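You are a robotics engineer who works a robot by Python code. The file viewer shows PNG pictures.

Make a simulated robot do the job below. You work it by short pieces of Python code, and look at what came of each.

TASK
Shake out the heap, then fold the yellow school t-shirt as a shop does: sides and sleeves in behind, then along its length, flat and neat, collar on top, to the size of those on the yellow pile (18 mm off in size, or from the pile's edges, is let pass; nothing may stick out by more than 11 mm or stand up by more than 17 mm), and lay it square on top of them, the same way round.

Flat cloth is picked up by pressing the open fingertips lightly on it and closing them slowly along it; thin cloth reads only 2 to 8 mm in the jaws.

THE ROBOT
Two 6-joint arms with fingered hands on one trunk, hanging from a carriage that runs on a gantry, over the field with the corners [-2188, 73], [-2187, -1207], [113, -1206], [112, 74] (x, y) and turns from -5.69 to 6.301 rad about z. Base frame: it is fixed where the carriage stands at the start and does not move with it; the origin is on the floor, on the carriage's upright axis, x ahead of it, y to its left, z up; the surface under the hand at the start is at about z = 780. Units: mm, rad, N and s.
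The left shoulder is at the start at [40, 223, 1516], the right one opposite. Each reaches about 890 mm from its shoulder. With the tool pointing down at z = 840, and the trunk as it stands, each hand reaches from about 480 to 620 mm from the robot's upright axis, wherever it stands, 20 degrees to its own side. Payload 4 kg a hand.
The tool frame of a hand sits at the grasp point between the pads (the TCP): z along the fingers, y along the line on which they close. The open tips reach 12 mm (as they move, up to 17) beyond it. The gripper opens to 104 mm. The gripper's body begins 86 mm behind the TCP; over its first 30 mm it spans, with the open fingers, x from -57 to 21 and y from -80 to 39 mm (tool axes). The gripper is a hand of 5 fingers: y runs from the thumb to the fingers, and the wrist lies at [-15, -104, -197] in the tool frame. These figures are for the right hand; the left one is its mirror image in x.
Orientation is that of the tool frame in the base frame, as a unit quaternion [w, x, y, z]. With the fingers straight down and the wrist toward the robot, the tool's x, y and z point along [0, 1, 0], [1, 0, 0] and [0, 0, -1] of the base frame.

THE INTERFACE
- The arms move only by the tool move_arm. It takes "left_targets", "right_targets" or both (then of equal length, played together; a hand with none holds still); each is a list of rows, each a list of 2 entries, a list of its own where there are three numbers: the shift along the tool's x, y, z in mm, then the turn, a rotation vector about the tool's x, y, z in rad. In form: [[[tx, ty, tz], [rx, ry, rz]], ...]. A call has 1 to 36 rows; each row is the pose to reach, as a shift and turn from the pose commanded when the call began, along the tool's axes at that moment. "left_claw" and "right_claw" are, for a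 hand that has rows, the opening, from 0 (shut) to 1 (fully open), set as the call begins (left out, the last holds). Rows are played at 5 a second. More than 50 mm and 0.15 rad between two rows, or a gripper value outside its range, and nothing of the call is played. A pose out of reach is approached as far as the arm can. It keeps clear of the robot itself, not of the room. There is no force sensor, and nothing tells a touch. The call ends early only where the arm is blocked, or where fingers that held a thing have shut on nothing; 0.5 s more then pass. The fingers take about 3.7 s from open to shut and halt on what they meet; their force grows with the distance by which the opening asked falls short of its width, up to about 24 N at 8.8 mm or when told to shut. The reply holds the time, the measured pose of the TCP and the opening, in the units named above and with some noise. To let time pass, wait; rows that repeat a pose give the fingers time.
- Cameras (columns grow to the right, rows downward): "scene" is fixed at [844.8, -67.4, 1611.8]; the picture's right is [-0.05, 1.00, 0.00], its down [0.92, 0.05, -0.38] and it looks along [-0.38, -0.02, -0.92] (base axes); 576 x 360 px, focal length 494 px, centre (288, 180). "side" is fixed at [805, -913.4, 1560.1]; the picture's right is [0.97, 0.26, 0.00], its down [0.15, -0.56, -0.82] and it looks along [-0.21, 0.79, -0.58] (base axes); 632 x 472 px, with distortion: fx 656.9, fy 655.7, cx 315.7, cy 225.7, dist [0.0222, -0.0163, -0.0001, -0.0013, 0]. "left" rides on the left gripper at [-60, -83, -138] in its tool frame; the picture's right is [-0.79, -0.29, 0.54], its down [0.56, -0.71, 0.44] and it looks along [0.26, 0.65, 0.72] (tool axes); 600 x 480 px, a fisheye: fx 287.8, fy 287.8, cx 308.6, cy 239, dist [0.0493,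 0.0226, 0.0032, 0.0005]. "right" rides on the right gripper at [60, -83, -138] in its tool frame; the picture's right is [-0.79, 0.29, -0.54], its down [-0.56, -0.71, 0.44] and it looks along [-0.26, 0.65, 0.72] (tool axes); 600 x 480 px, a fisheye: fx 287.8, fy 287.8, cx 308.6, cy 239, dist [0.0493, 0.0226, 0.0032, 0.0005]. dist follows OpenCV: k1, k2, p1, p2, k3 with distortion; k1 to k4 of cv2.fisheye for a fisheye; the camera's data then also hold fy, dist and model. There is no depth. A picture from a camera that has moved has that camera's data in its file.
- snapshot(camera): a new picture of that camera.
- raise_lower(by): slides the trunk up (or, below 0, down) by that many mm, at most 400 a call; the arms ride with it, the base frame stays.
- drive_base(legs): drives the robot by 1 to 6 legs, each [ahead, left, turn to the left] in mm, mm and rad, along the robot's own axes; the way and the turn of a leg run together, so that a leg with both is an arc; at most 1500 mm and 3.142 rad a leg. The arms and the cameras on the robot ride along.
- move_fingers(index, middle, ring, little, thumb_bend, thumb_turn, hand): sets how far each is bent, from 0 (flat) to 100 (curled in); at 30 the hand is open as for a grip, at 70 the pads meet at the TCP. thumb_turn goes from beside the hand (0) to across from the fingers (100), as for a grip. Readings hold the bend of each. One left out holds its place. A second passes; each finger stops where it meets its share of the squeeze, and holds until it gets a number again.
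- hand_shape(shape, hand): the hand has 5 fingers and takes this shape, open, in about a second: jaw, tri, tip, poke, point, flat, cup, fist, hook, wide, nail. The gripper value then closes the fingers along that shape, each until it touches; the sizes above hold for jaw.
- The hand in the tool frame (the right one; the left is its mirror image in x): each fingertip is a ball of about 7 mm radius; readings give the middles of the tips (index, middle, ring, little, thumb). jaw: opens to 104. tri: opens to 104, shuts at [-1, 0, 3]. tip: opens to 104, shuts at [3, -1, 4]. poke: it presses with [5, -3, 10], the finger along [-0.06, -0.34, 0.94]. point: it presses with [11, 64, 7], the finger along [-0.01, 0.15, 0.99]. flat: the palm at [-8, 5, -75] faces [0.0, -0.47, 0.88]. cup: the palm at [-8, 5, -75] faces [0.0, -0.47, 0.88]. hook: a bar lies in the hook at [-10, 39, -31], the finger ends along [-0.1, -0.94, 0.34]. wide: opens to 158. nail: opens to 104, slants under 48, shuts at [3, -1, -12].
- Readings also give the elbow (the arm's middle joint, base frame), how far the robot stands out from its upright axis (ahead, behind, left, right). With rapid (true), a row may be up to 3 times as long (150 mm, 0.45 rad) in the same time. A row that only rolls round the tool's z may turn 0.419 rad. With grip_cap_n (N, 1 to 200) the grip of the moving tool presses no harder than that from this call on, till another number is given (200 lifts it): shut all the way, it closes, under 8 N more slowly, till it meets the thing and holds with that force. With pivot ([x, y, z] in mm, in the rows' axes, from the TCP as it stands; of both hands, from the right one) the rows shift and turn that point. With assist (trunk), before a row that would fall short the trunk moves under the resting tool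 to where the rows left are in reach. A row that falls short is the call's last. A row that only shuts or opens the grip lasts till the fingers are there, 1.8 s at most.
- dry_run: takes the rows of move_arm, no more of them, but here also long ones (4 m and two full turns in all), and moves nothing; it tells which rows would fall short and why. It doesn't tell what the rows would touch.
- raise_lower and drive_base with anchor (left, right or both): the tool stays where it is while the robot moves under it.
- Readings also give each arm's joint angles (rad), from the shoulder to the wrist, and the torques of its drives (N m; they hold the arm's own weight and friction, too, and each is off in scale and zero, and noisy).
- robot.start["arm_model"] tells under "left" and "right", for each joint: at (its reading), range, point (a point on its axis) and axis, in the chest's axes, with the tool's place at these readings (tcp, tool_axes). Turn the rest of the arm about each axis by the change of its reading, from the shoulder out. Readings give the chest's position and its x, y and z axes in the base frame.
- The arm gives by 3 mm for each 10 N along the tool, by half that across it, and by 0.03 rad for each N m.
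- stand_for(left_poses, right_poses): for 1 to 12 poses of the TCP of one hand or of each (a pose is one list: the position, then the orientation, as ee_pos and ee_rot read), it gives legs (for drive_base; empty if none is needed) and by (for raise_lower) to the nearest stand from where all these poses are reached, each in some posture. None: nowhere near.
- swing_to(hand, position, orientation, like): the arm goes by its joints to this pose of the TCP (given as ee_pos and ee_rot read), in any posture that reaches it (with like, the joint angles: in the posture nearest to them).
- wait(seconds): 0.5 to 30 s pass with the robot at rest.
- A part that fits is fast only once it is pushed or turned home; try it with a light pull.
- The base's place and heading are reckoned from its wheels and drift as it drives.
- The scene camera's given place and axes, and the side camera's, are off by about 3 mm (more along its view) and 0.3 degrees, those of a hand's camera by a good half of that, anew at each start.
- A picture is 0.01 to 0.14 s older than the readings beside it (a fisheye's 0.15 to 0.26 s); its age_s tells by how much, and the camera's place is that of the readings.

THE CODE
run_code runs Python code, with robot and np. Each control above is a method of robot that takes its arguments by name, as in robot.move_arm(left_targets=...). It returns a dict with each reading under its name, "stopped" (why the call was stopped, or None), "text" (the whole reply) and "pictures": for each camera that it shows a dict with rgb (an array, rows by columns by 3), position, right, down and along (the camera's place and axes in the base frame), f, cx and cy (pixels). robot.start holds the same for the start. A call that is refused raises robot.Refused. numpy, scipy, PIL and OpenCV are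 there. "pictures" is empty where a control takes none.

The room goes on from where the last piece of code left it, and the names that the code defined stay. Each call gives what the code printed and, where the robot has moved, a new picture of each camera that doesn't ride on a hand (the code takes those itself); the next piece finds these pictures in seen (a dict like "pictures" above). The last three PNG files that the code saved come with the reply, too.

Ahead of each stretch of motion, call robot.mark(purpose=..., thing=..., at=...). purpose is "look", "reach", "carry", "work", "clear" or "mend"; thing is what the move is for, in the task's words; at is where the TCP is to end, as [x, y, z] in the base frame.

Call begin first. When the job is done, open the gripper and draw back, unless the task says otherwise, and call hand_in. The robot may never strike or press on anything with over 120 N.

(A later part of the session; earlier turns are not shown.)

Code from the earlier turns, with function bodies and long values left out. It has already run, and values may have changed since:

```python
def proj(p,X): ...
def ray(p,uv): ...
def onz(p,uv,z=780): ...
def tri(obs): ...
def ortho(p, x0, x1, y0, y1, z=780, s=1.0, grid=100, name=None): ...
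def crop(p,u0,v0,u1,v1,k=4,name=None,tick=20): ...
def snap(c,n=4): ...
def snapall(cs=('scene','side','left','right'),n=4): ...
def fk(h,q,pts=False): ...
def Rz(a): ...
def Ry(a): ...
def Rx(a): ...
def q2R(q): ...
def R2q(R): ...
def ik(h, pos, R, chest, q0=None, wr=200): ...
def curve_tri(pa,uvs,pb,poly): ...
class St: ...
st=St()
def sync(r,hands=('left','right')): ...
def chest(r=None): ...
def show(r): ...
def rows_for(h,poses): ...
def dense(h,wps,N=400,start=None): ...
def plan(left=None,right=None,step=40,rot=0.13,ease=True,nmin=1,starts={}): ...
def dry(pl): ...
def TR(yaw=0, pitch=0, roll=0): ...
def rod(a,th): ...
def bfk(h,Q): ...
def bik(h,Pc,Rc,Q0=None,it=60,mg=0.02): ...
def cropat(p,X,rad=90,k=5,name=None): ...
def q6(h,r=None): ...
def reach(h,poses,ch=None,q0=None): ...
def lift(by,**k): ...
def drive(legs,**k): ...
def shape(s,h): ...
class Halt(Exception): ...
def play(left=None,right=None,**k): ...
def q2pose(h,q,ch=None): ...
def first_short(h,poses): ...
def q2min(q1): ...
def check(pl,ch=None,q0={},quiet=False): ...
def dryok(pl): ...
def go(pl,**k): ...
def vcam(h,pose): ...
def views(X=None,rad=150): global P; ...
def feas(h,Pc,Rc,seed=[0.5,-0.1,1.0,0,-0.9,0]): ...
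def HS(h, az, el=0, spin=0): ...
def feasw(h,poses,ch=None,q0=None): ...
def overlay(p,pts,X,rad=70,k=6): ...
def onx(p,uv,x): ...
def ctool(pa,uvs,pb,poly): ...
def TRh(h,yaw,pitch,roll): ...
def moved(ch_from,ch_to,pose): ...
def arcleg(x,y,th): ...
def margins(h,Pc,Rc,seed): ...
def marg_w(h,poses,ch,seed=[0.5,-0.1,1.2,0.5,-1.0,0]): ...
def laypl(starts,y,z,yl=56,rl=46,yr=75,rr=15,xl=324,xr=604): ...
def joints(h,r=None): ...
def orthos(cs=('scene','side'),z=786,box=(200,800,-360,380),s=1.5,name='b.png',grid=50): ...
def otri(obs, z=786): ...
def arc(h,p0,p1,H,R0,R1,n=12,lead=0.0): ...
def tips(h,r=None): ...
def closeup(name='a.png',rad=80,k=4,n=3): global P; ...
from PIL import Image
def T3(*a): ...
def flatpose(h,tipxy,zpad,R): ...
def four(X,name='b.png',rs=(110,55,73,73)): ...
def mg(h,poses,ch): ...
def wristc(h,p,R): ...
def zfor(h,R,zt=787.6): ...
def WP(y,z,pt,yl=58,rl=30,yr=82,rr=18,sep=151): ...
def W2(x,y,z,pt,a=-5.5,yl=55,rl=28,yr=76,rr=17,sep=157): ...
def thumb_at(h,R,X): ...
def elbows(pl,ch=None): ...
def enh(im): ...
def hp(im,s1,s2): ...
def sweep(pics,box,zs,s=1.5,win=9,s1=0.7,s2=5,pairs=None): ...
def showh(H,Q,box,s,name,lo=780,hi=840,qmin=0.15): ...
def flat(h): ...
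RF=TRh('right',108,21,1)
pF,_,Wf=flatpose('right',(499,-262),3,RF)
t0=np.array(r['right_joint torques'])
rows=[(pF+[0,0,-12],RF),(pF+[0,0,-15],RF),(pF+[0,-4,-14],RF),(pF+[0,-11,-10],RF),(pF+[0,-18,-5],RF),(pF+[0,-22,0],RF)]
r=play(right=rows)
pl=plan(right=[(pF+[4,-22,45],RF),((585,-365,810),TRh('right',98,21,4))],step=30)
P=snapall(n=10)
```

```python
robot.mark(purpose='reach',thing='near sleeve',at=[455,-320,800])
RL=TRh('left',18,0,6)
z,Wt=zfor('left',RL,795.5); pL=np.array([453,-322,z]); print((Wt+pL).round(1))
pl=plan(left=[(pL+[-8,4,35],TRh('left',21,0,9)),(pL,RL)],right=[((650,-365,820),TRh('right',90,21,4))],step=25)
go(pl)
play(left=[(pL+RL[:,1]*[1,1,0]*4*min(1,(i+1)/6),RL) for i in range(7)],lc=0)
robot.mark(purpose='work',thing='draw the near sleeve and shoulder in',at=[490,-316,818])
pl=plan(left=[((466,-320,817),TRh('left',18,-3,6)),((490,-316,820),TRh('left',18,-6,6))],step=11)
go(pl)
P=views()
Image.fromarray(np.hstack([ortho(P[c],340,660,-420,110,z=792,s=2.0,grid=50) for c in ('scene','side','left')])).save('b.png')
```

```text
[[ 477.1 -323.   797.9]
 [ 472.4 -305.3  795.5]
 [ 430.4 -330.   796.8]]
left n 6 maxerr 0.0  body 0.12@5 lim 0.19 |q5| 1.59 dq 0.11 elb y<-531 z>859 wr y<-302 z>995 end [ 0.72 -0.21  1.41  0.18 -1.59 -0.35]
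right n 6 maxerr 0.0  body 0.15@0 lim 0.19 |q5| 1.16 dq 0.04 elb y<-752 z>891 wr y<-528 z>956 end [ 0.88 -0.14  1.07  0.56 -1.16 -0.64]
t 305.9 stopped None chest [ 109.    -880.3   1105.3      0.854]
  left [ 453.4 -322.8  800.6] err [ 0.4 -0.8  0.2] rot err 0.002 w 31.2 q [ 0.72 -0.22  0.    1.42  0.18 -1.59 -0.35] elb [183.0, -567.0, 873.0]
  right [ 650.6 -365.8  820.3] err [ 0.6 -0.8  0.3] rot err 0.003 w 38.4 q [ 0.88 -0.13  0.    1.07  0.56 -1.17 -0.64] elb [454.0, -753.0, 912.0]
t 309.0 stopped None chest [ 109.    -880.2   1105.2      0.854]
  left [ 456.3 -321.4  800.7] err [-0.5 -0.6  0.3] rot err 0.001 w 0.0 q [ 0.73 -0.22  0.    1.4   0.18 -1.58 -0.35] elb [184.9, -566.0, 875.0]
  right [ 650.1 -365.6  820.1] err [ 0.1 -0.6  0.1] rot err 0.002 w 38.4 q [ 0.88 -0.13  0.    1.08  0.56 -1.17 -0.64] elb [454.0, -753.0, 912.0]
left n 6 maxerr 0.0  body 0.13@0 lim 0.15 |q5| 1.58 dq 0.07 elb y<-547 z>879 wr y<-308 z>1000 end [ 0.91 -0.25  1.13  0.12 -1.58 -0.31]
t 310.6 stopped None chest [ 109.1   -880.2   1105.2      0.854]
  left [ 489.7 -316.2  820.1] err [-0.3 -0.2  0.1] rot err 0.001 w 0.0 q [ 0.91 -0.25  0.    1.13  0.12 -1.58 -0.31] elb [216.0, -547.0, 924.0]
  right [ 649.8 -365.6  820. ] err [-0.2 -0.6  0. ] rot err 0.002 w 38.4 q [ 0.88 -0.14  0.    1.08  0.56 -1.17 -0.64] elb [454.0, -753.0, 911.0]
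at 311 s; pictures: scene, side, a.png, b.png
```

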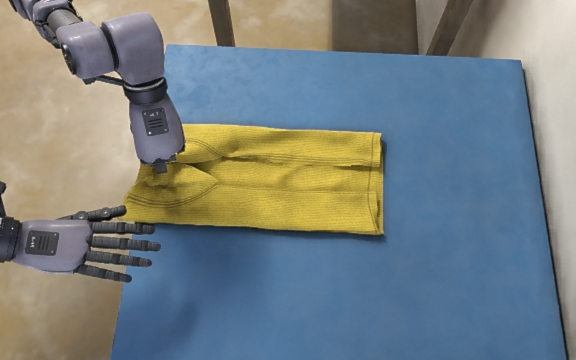

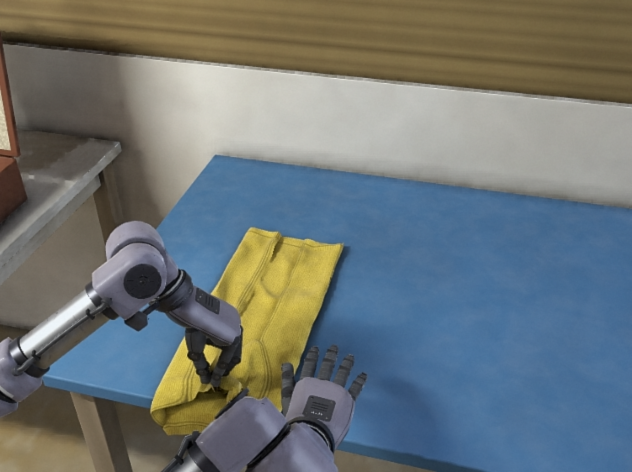

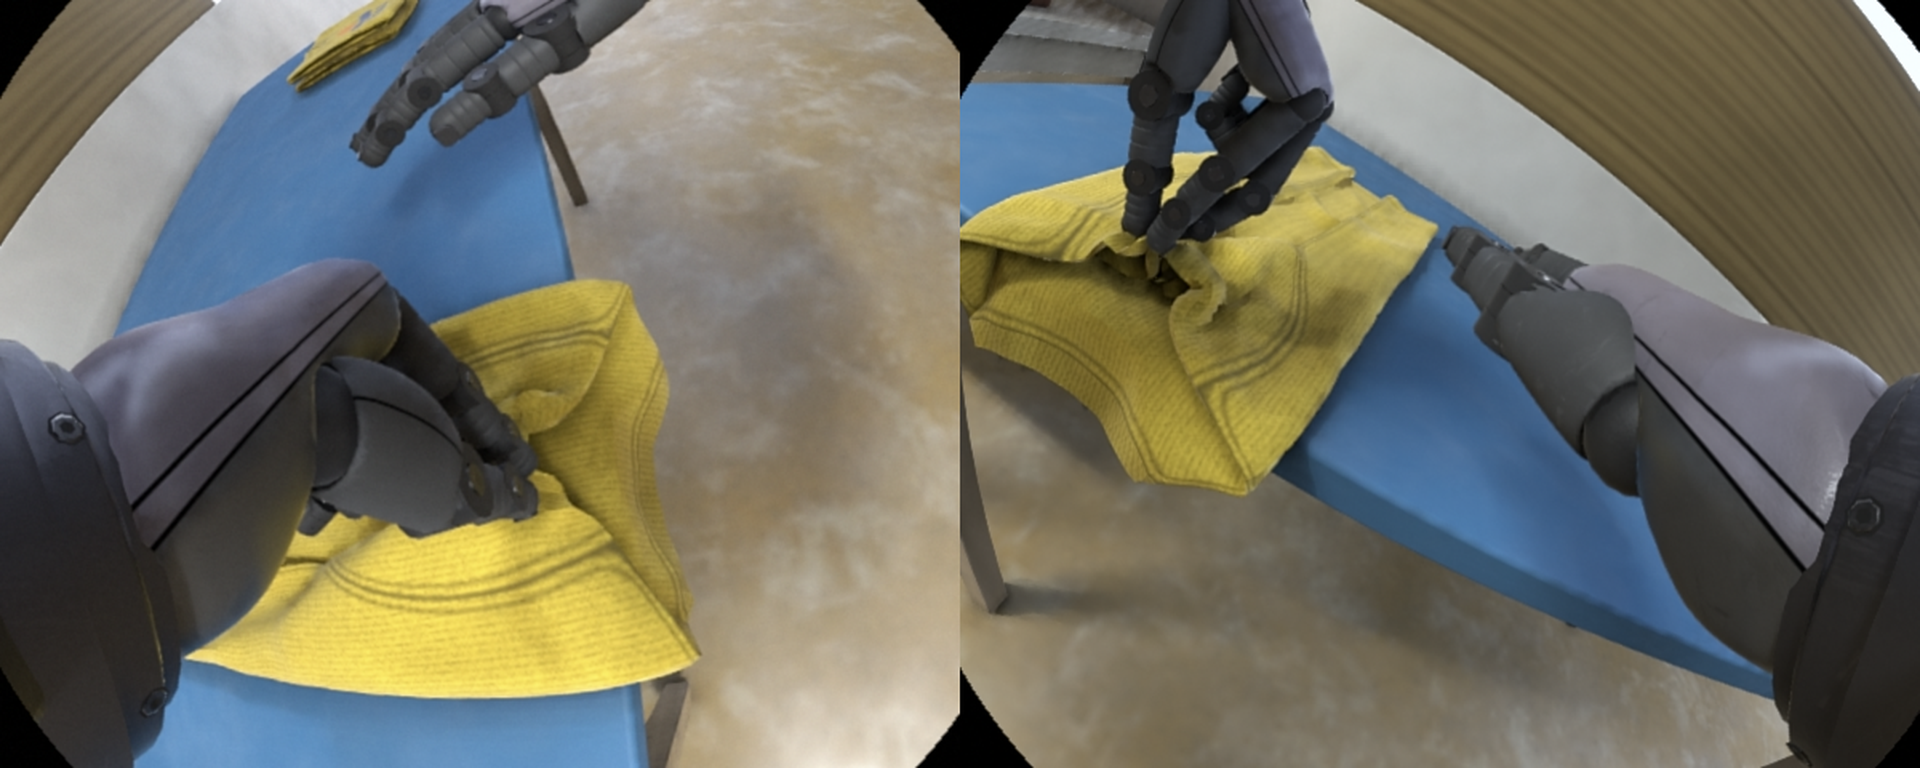

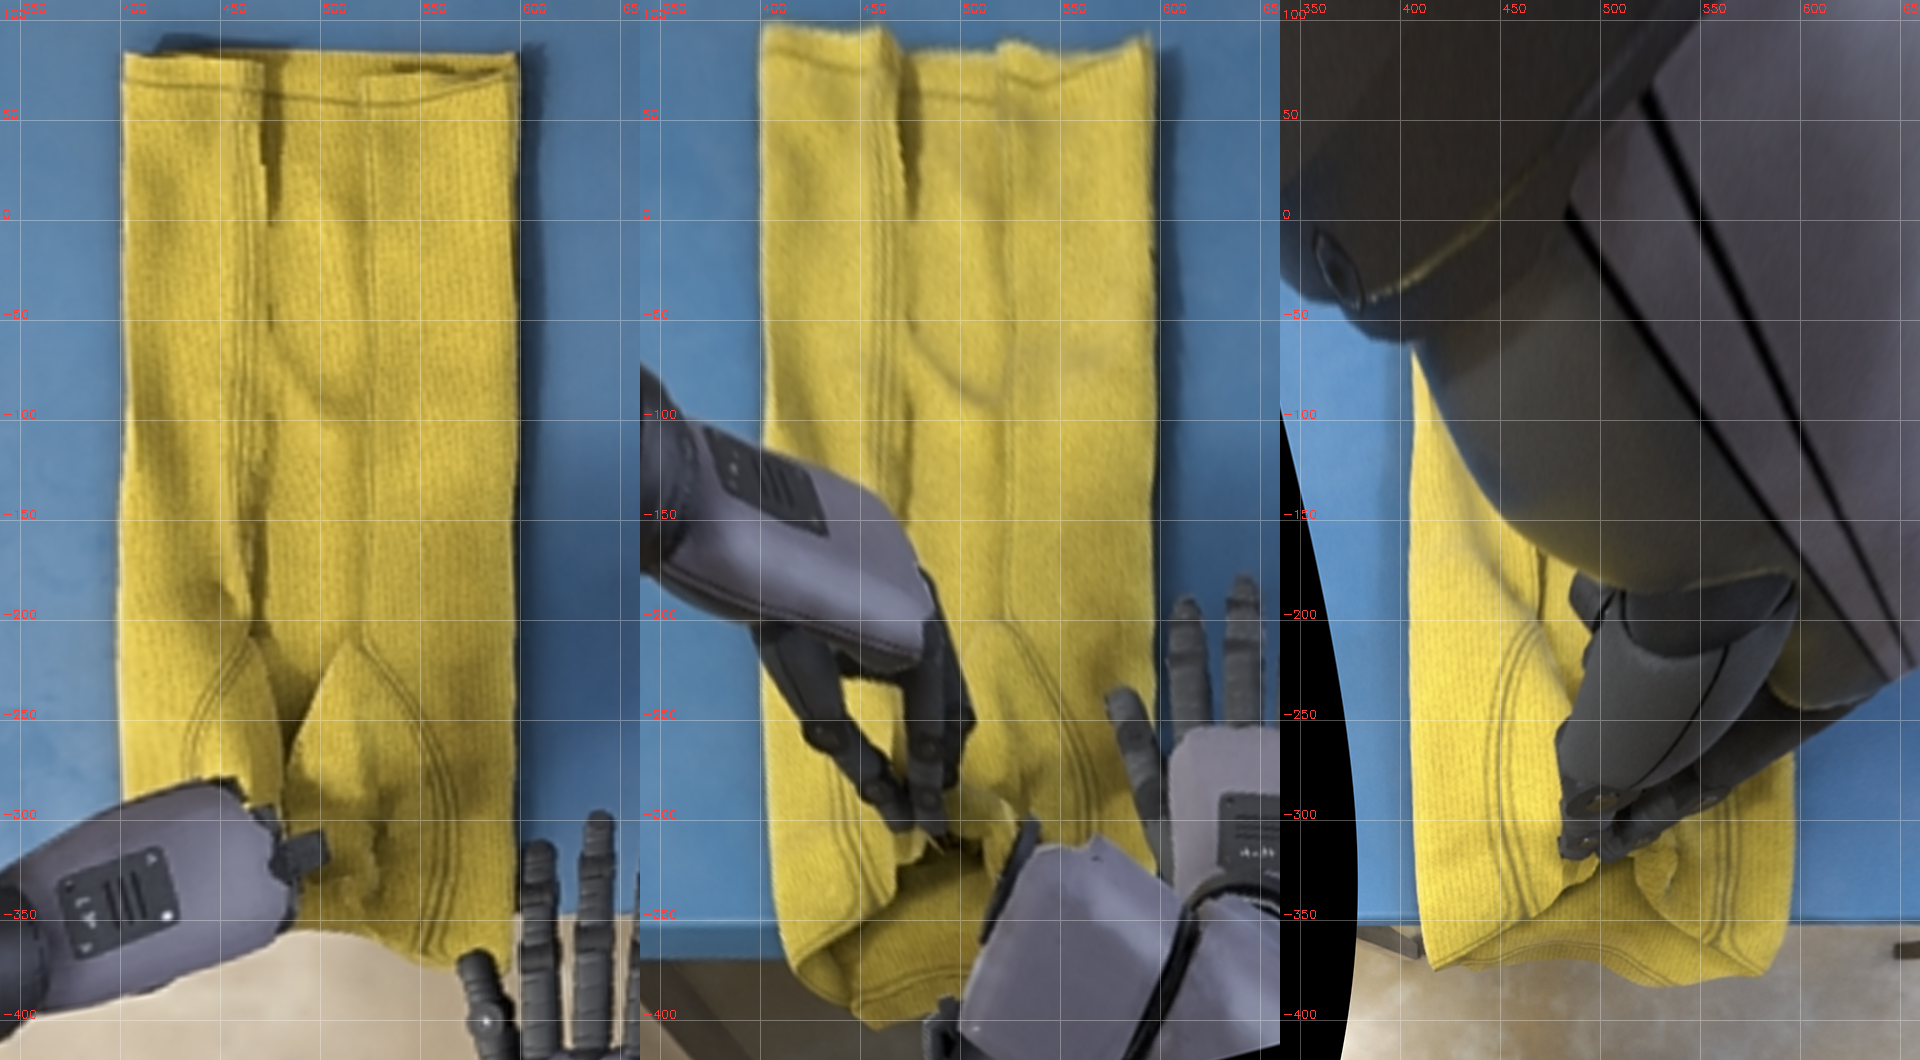

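```python
go(plan(left=[((494,-316,809),TRh('left',18,-6,6))],step=7,ease=False))
robot.mark(purpose='clear',thing='near sleeve',at=[395,-330,875])
pl=plan(left=[((502,-314,812),TRh('left',18,-3,6)),((506,-313,822),TRh('left',18,0,6))],step=6,rot=0.06,ease=False)
pl2=plan(left=[((490,-314,850),TRh('left',22,2,9)),((392,-325,876),TRh('left',40,6,22))],step=35,starts={'left':pl['left'][-1]})
go({'left':[st.cmd['left']]+pl['left']+pl2['left']},lc=0.3)
P=snapall(n=8); P38=P
Image.fromarray(enh(crop(P['right'],0,85,310,330,6))).save('a.png')
Image.fromarray(np.hstack([ortho(P[c],340,660,-420,110,z=792,s=2.0,grid=50) for c in ('scene','side','left')])).save('b.png')
```

```text
left n 2 maxerr 0.0  body 0.14@1 lim 0.15 |q5| 1.54 dq 0.02 elb y<-548 z>924 wr y<-308 z>1013 end [ 0.91 -0.25  1.1   0.12 -1.54 -0.31]
t 311.5 stopped None chest [ 109.    -880.2   1105.3      0.854]
  left [ 494.3 -316.8  809. ] err [ 0.3 -0.8  0. ] rot err 0.003 w 0.0 q [ 0.9  -0.25  0.    1.1   0.12 -1.54 -0.31] elb [217.0, -549.0, 923.0]
  right [ 649.9 -365.7  820. ] err [-0.1 -0.7  0. ] rot err 0.002 w 38.4 q [ 0.88 -0.14  0.    1.08  0.56 -1.17 -0.64] elb [454.0, -753.0, 911.0]
left n 11 maxerr 0.0  body 0.14@4 lim 0.15 |q5| 1.49 dq 0.15 elb y<-548 z>839 wr y<-308 z>1012 end [ 0.6  -0.08  1.85  0.34 -1.7   0.15]
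t 315.0 stopped None chest [ 109.1   -880.3   1105.3      0.854]
  left [ 391.9 -326.2  875.5] err [-0.1 -1.2 -0.5] rot err 0.004 w 29.6 q [ 0.6  -0.08  0.    1.86  0.33 -1.7   0.15] elb [132.0, -558.0, 839.0]
  right [ 650.  -365.8  820. ] err [ 0.  -0.8  0. ] rot err 0.002 w 38.4 q [ 0.88 -0.13  0.    1.08  0.56 -1.17 -0.64] elb [454.0, -753.0, 911.0]
at 315 s; pictures: scene, side, a.png, b.png
```

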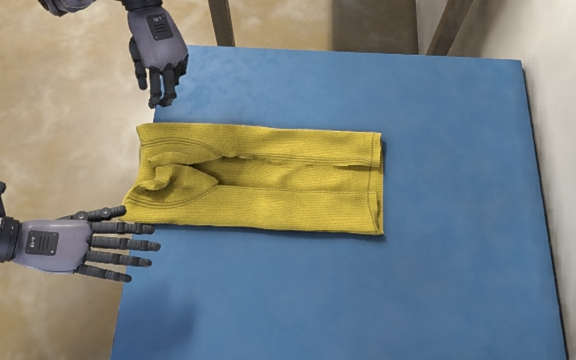

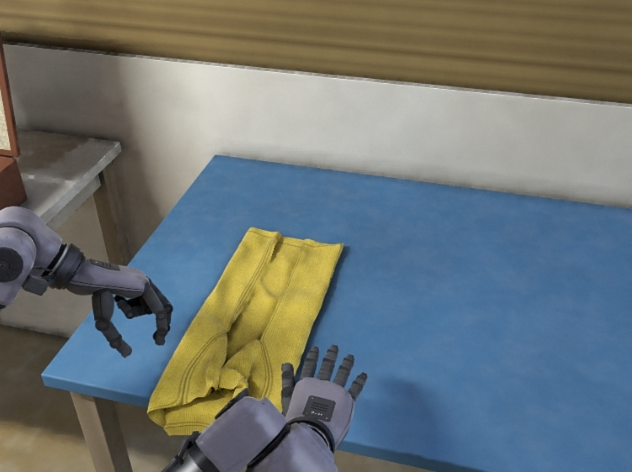

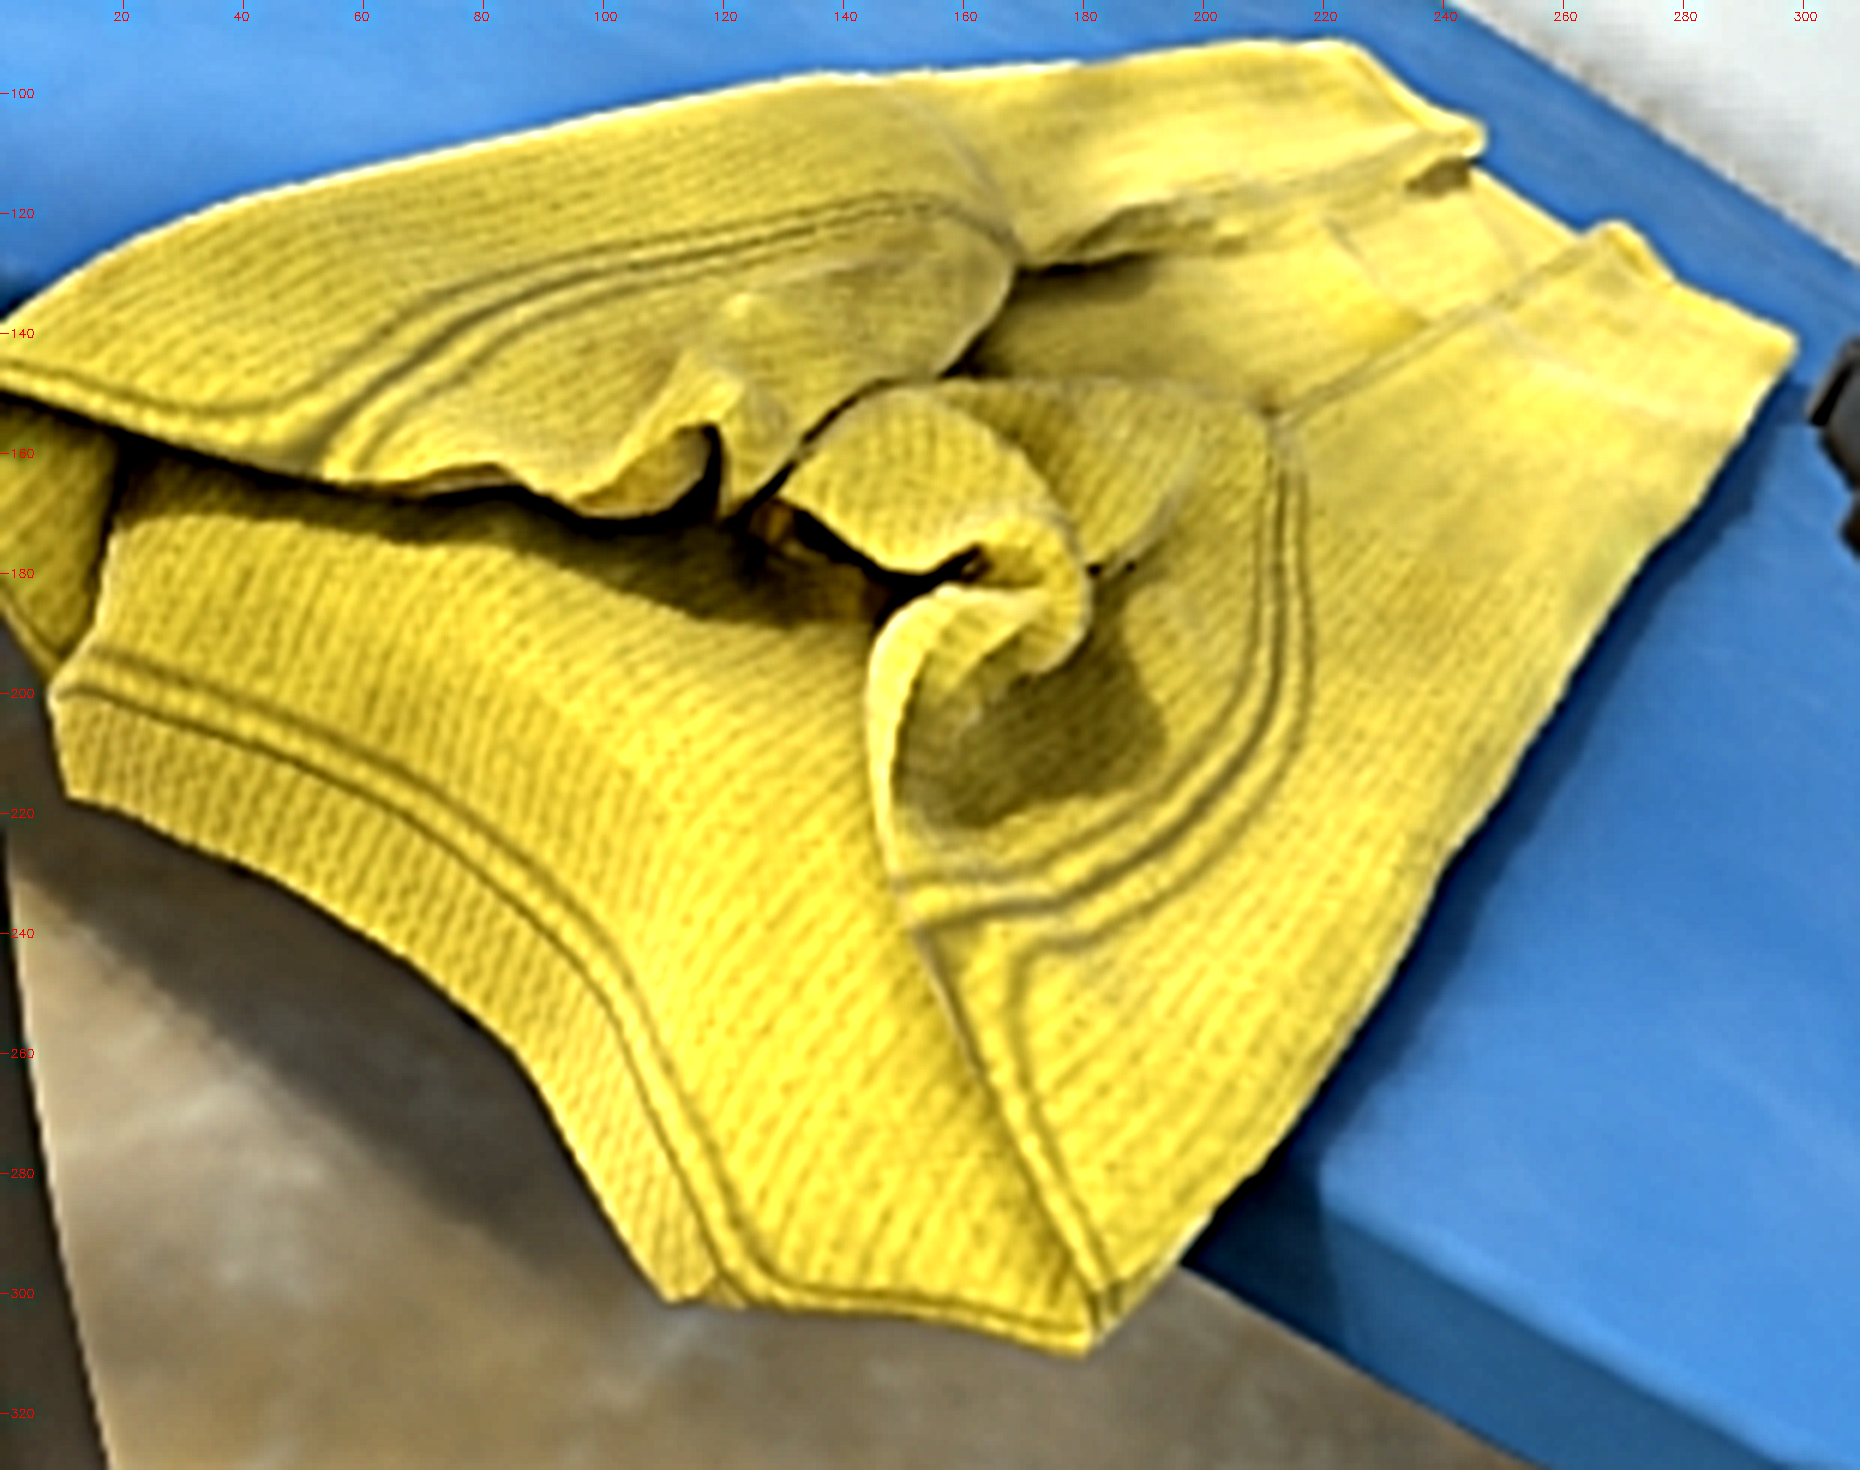

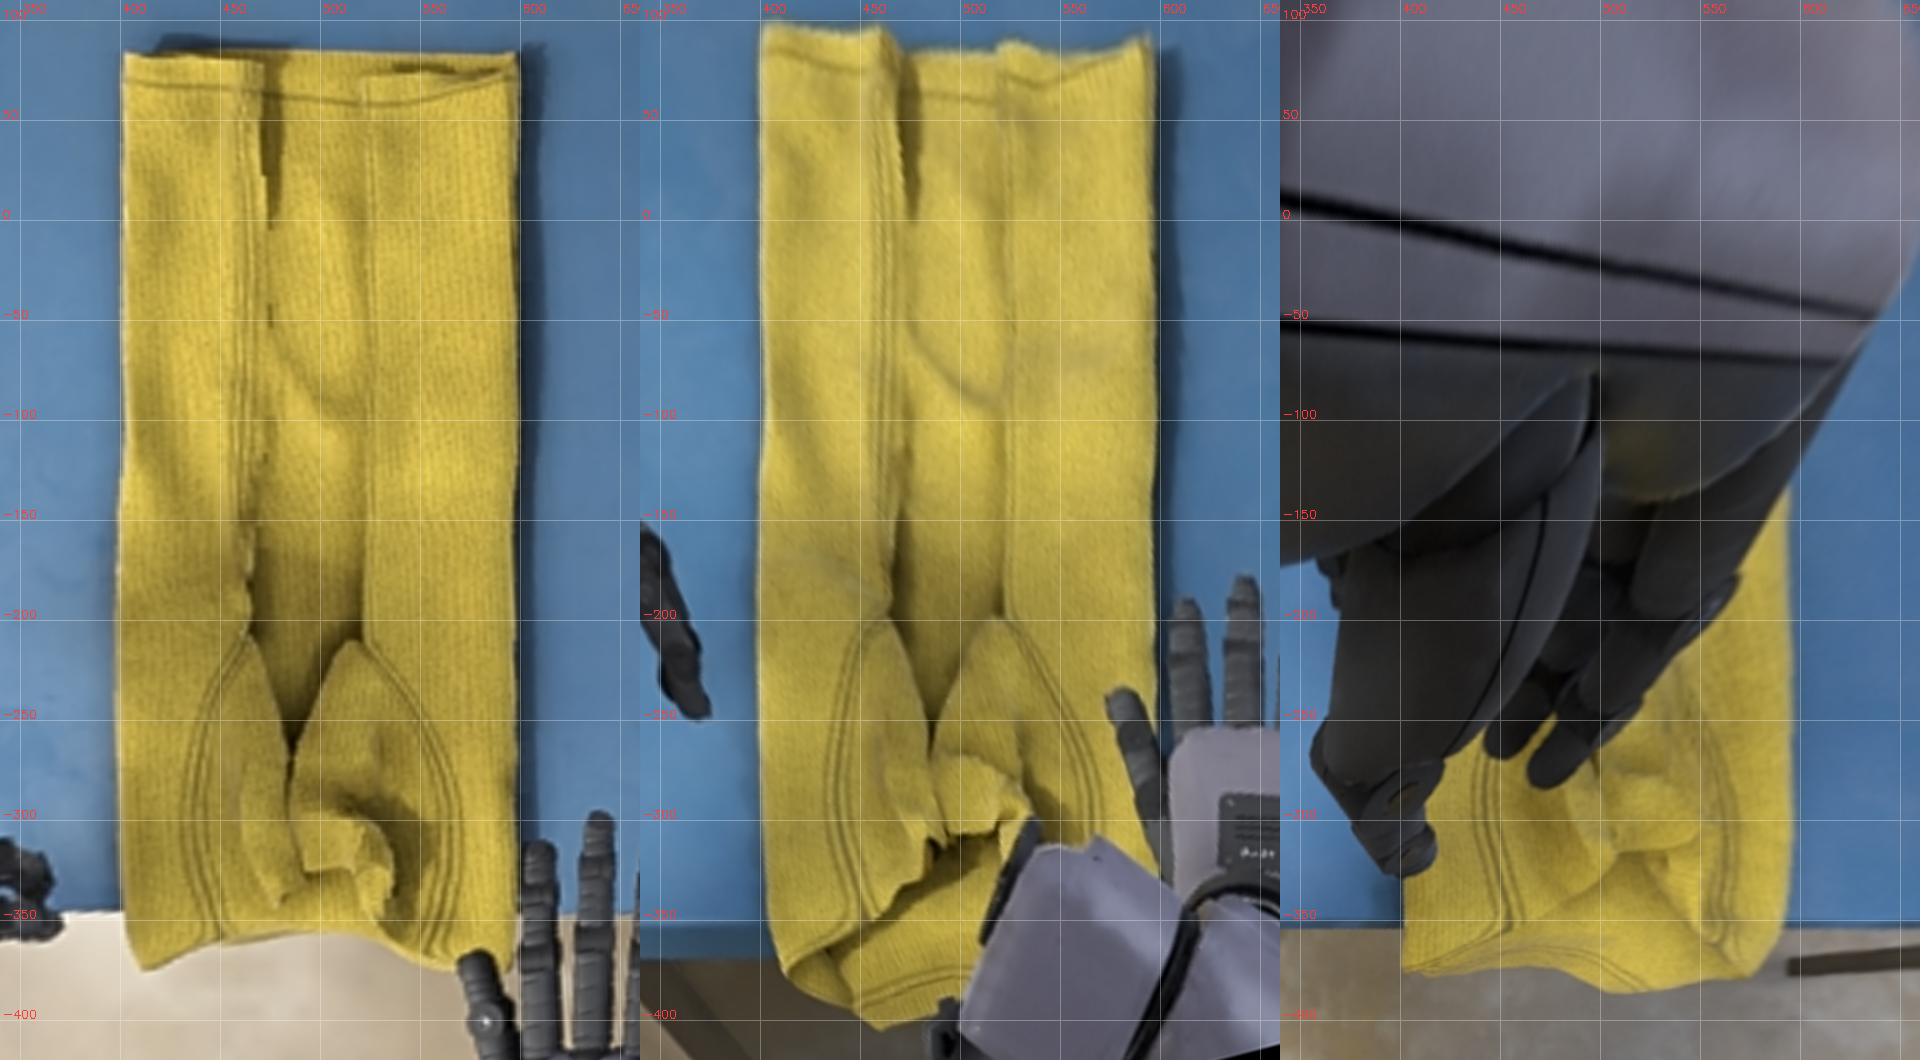

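```python
robot.mark(purpose='work',thing='press the sleeves flat',at=[515,-380,725])
RF=TRh('right',110,21,2)
pF,_,Wf=flatpose('right',(497,-292),3,RF); print(pF,Wf.round())
pl=plan(right=[((590,-372,805),TRh('right',100,21,4)),(pF+[22,0,45],RF),(pF+[4,0,10],RF)],step=30)
pl['right']+=[(pF+[0,0,dz],RF) for dz in (0,-7,-13,-16)]
check(pl); print(dryok(pl))
```

```text
[ 518.248 -382.112  734.72 ] [[ 478. -312.  792.]
 [ 497. -292.  790.]
 [ 524. -294.  790.]
 [ 555. -309.  789.]
 [ 469. -362.  801.]]
right n 11 maxerr 0.0  body 0.04@7 lim 0.14 |q5| 1.19 dq 0.08 elb y<-754 z>856 wr y<-532 z>865 end [ 0.64 -0.26  1.19  0.63 -1.27 -0.98]
True
at 315 s; pictures: scene, side
```

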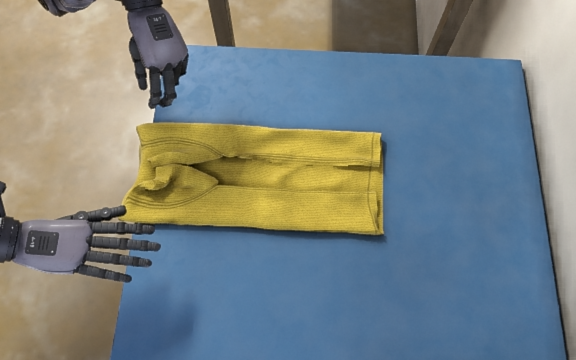

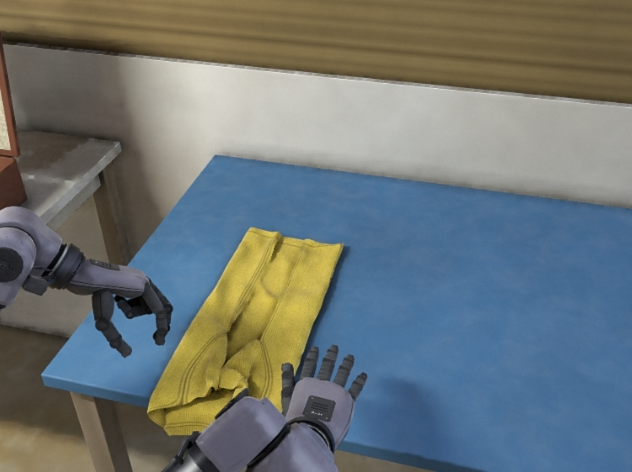

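```python
r=play(**pl); print(np.array(r['right_joint torques'])-t0)
robot.mark(purpose='reach',thing='shoulder corners of the yellow t-shirt',at=[585,-365,785])
pl=plan(right=[(pF+[3,0,45],RF),((585,-345,840),TRh('right',88,28,8))],left=[((408,-318,862),TRh('left',52,25,30))],step=30)
go(pl)
drive([arcleg(109,-955,0.853)])
shape('tri','right')
P=snapall(n=8); P39=P
Image.fromarray(np.hstack([P['left']['rgb'],P['right']['rgb']])).resize((1920,768),Image.LANCZOS).save('a.png')
Image.fromarray(np.hstack([ortho(P[c],340,660,-420,110,z=792,s=2.0,grid=50) for c in ('scene','side','right')])).save('b.png')
```

```text
t 317.5 stopped None chest [ 109.8   -879.7   1105.4      0.854]
  left [ 392.6 -325.   876. ] err [0.6 0.  0. ] rot err 0.004 w 29.6 q [ 0.6  -0.08  0.    1.85  0.33 -1.71  0.15] elb [132.0, -558.0, 839.0]
  right [ 519.6 -380.3  727.7] err [1.4 1.8 9. ] rot err 0.045 w 38.8 q [ 0.62 -0.25  0.    1.23  0.66 -1.26 -0.99] elb [382.0, -775.0, 852.0]
[-8.77  3.25  0.04 -5.9  -1.78 -1.38  0.19]
left n 7 maxerr 0.0  body 0.08@6 lim 0.27 |q5| 1.21 dq 0.10 elb y<-563 z>797 wr y<-341 z>966 end [ 0.36 -0.13  1.96  0.29 -1.21  0.16]
right n 7 maxerr 0.0  body 0.03@3 lim 0.12 |q5| 1.14 dq 0.10 elb y<-752 z>857 wr y<-529 z>879 end [ 0.76 -0.25  1.29  0.52 -1.14 -0.57]
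t 319.4 stopped None chest [ 109.1   -880.3   1105.2      0.854]
  left [ 408.1 -318.4  861.6] err [ 0.1 -0.4 -0.4] rot err 0.007 w 29.6 q [ 0.36 -0.13  0.    1.96  0.3  -1.21  0.16] elb [99.0, -620.0, 797.0]
  right [ 585.1 -345.6  839.9] err [ 0.1 -0.6 -0.1] rot err 0.004 w 38.4 q [ 0.76 -0.25  0.    1.28  0.52 -1.15 -0.57] elb [405.0, -752.0, 884.0]
t 320.9 stopped None chest [ 108.3   -954.6   1105.3      0.854]
  left [ 407.6 -392.4  861.9] err [0. 0. 0.] rot err 0.000 w 29.6 q [ 0.36 -0.13  0.    1.96  0.29 -1.21  0.15] elb [99.0, -695.0, 797.0]
  right [ 583.9 -419.8  839.9] err [0. 0. 0.] rot err 0.000 w 38.4 q [ 0.76 -0.25  0.    1.28  0.52 -1.15 -0.57] elb [404.0, -827.0, 884.0]
right tri [30.0, 29.0, 93.0, 93.0, 32.0, 92.0] [[11.0, 59.6, 1.9], [-10.0, 61.2, 4.1], [-26.1, -7.9, -51.6], [-41.7, -8.4, -57.4], [9.2, -52.6, 3.9]] 97.7
at 322 s; pictures: scene, side, a.png, b.png
```

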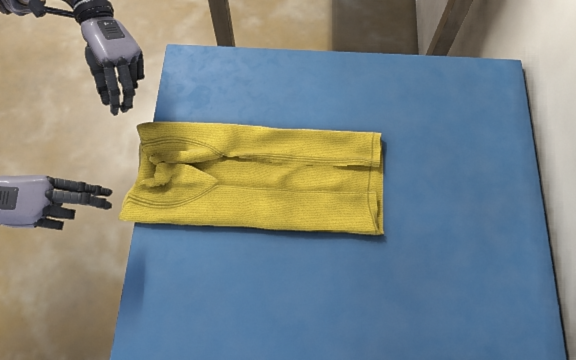

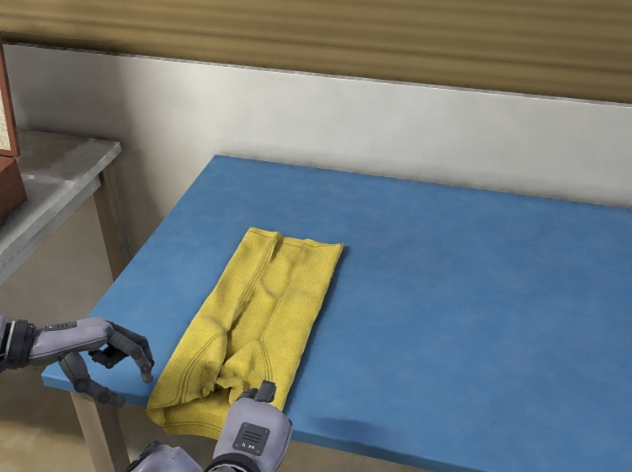

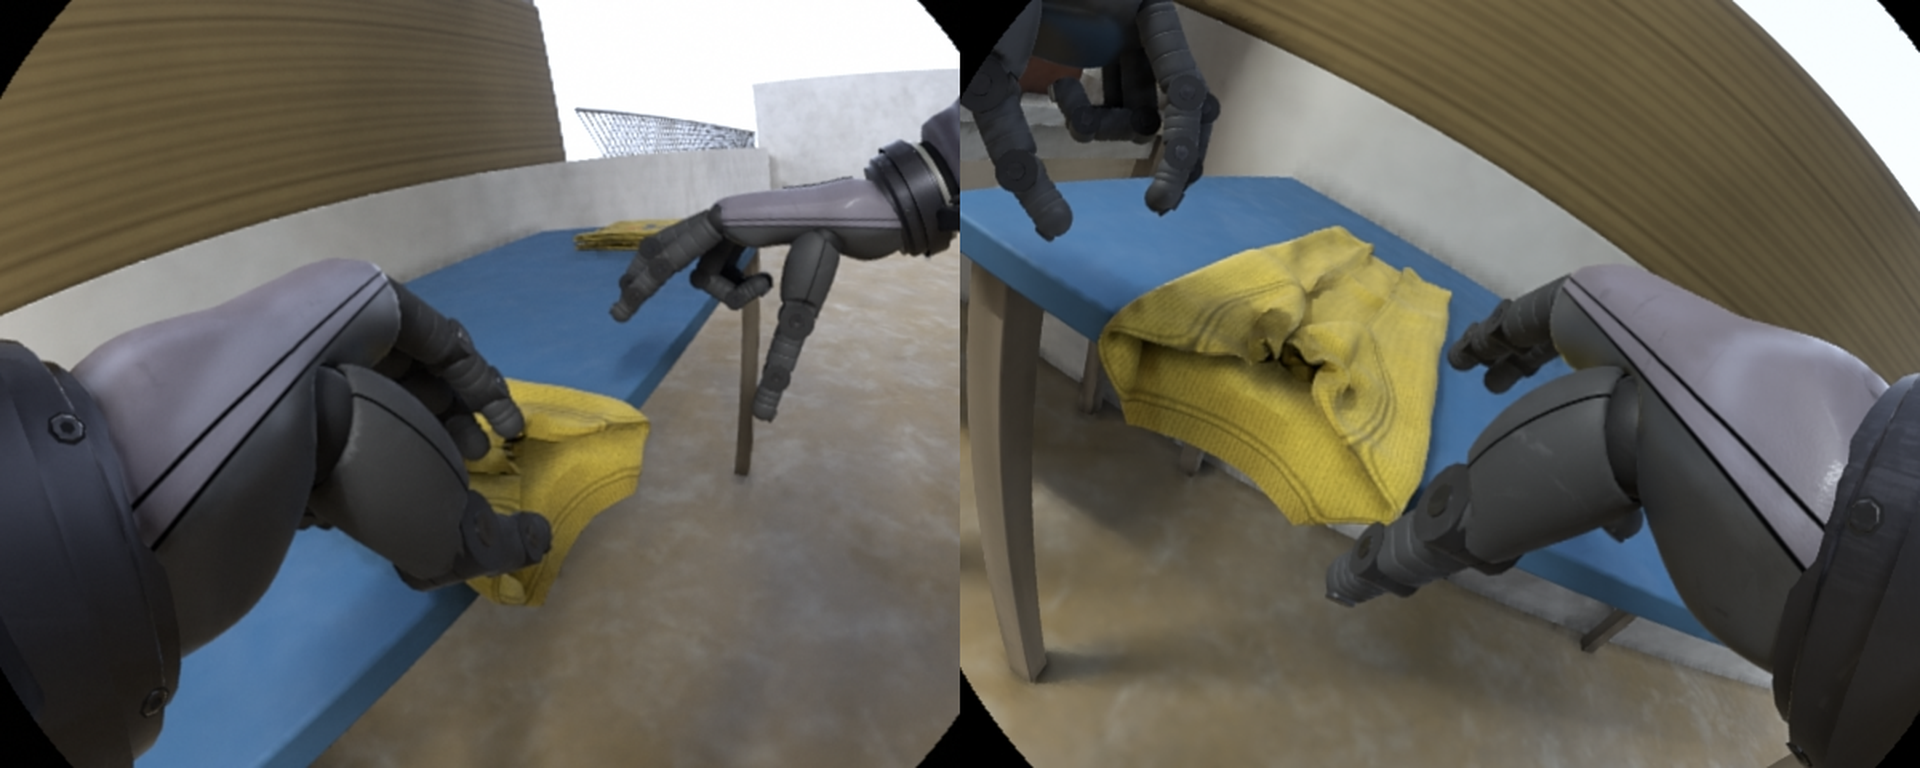

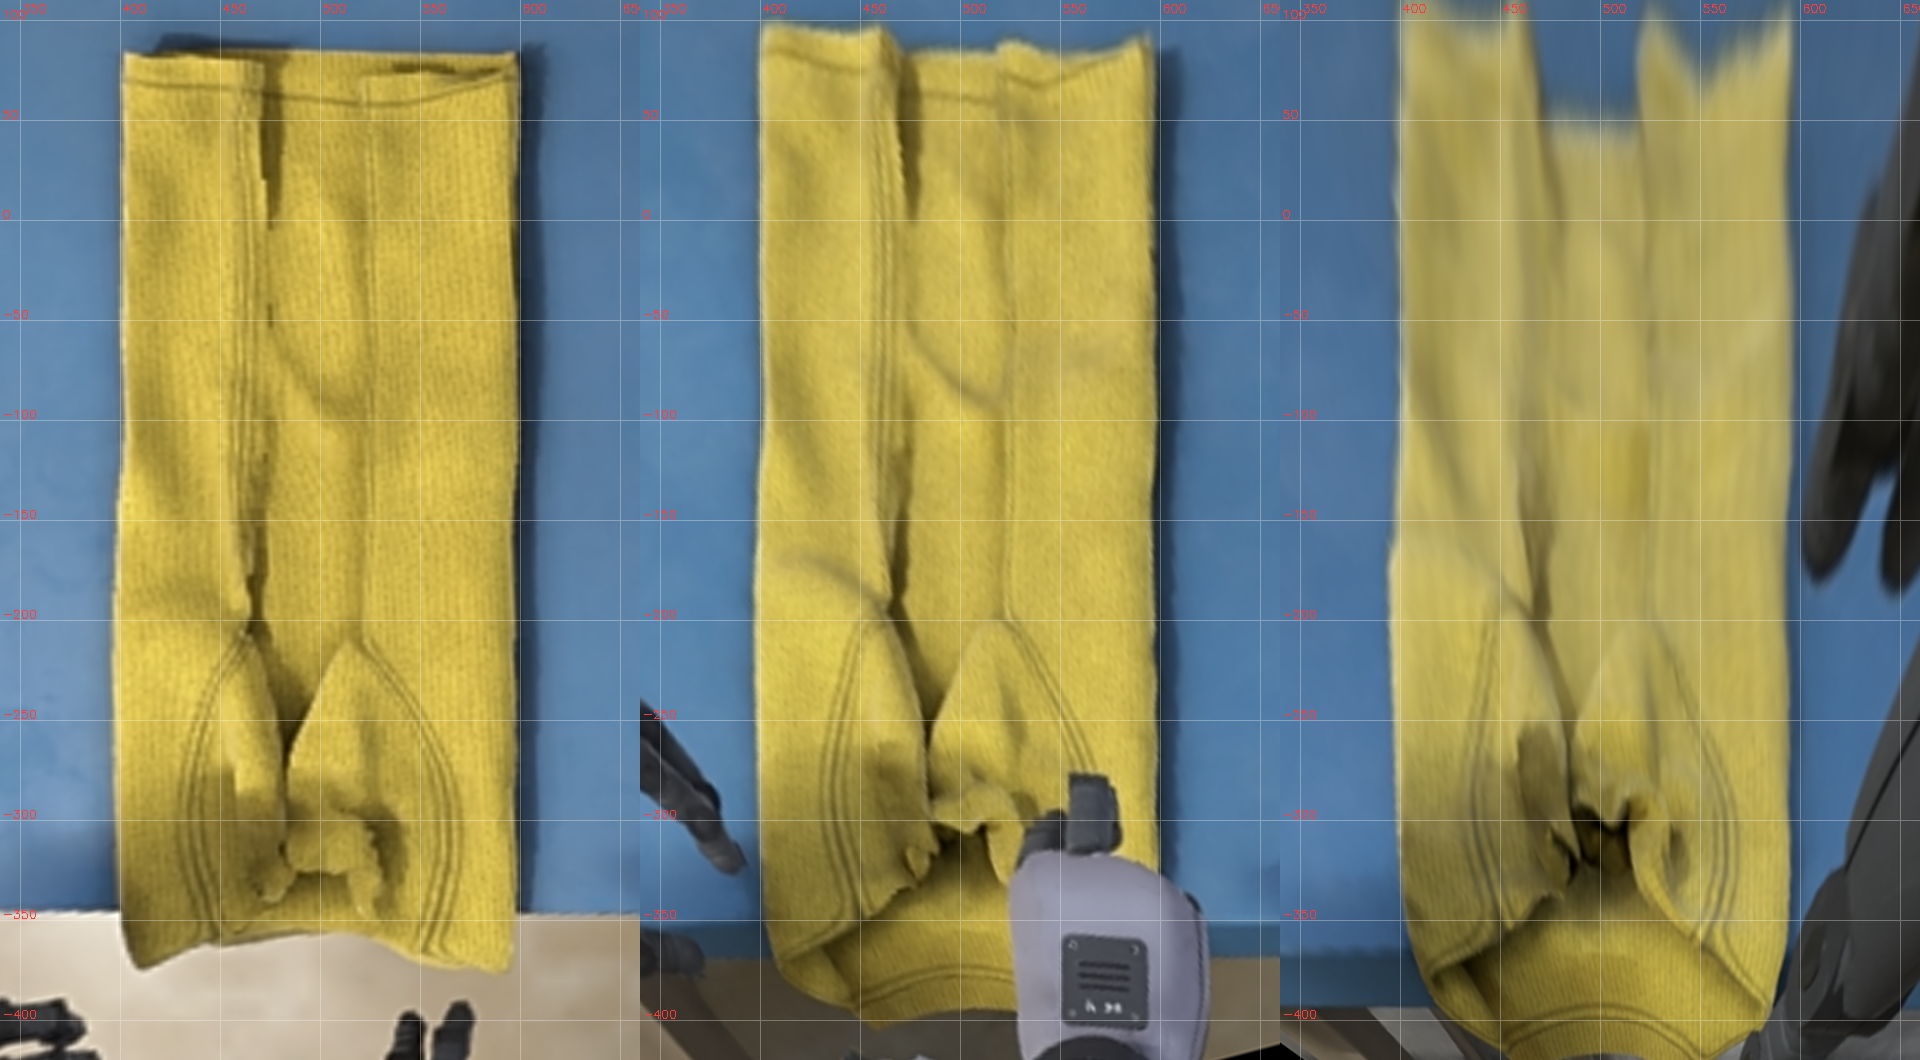

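```python
four([412,-370,778],'b.png',rs=(55,55,36,30))
four([588,-372,778],'c.png',rs=(55,44,36,30))
```

```text
at 322 s; pictures: b.png, c.png
```

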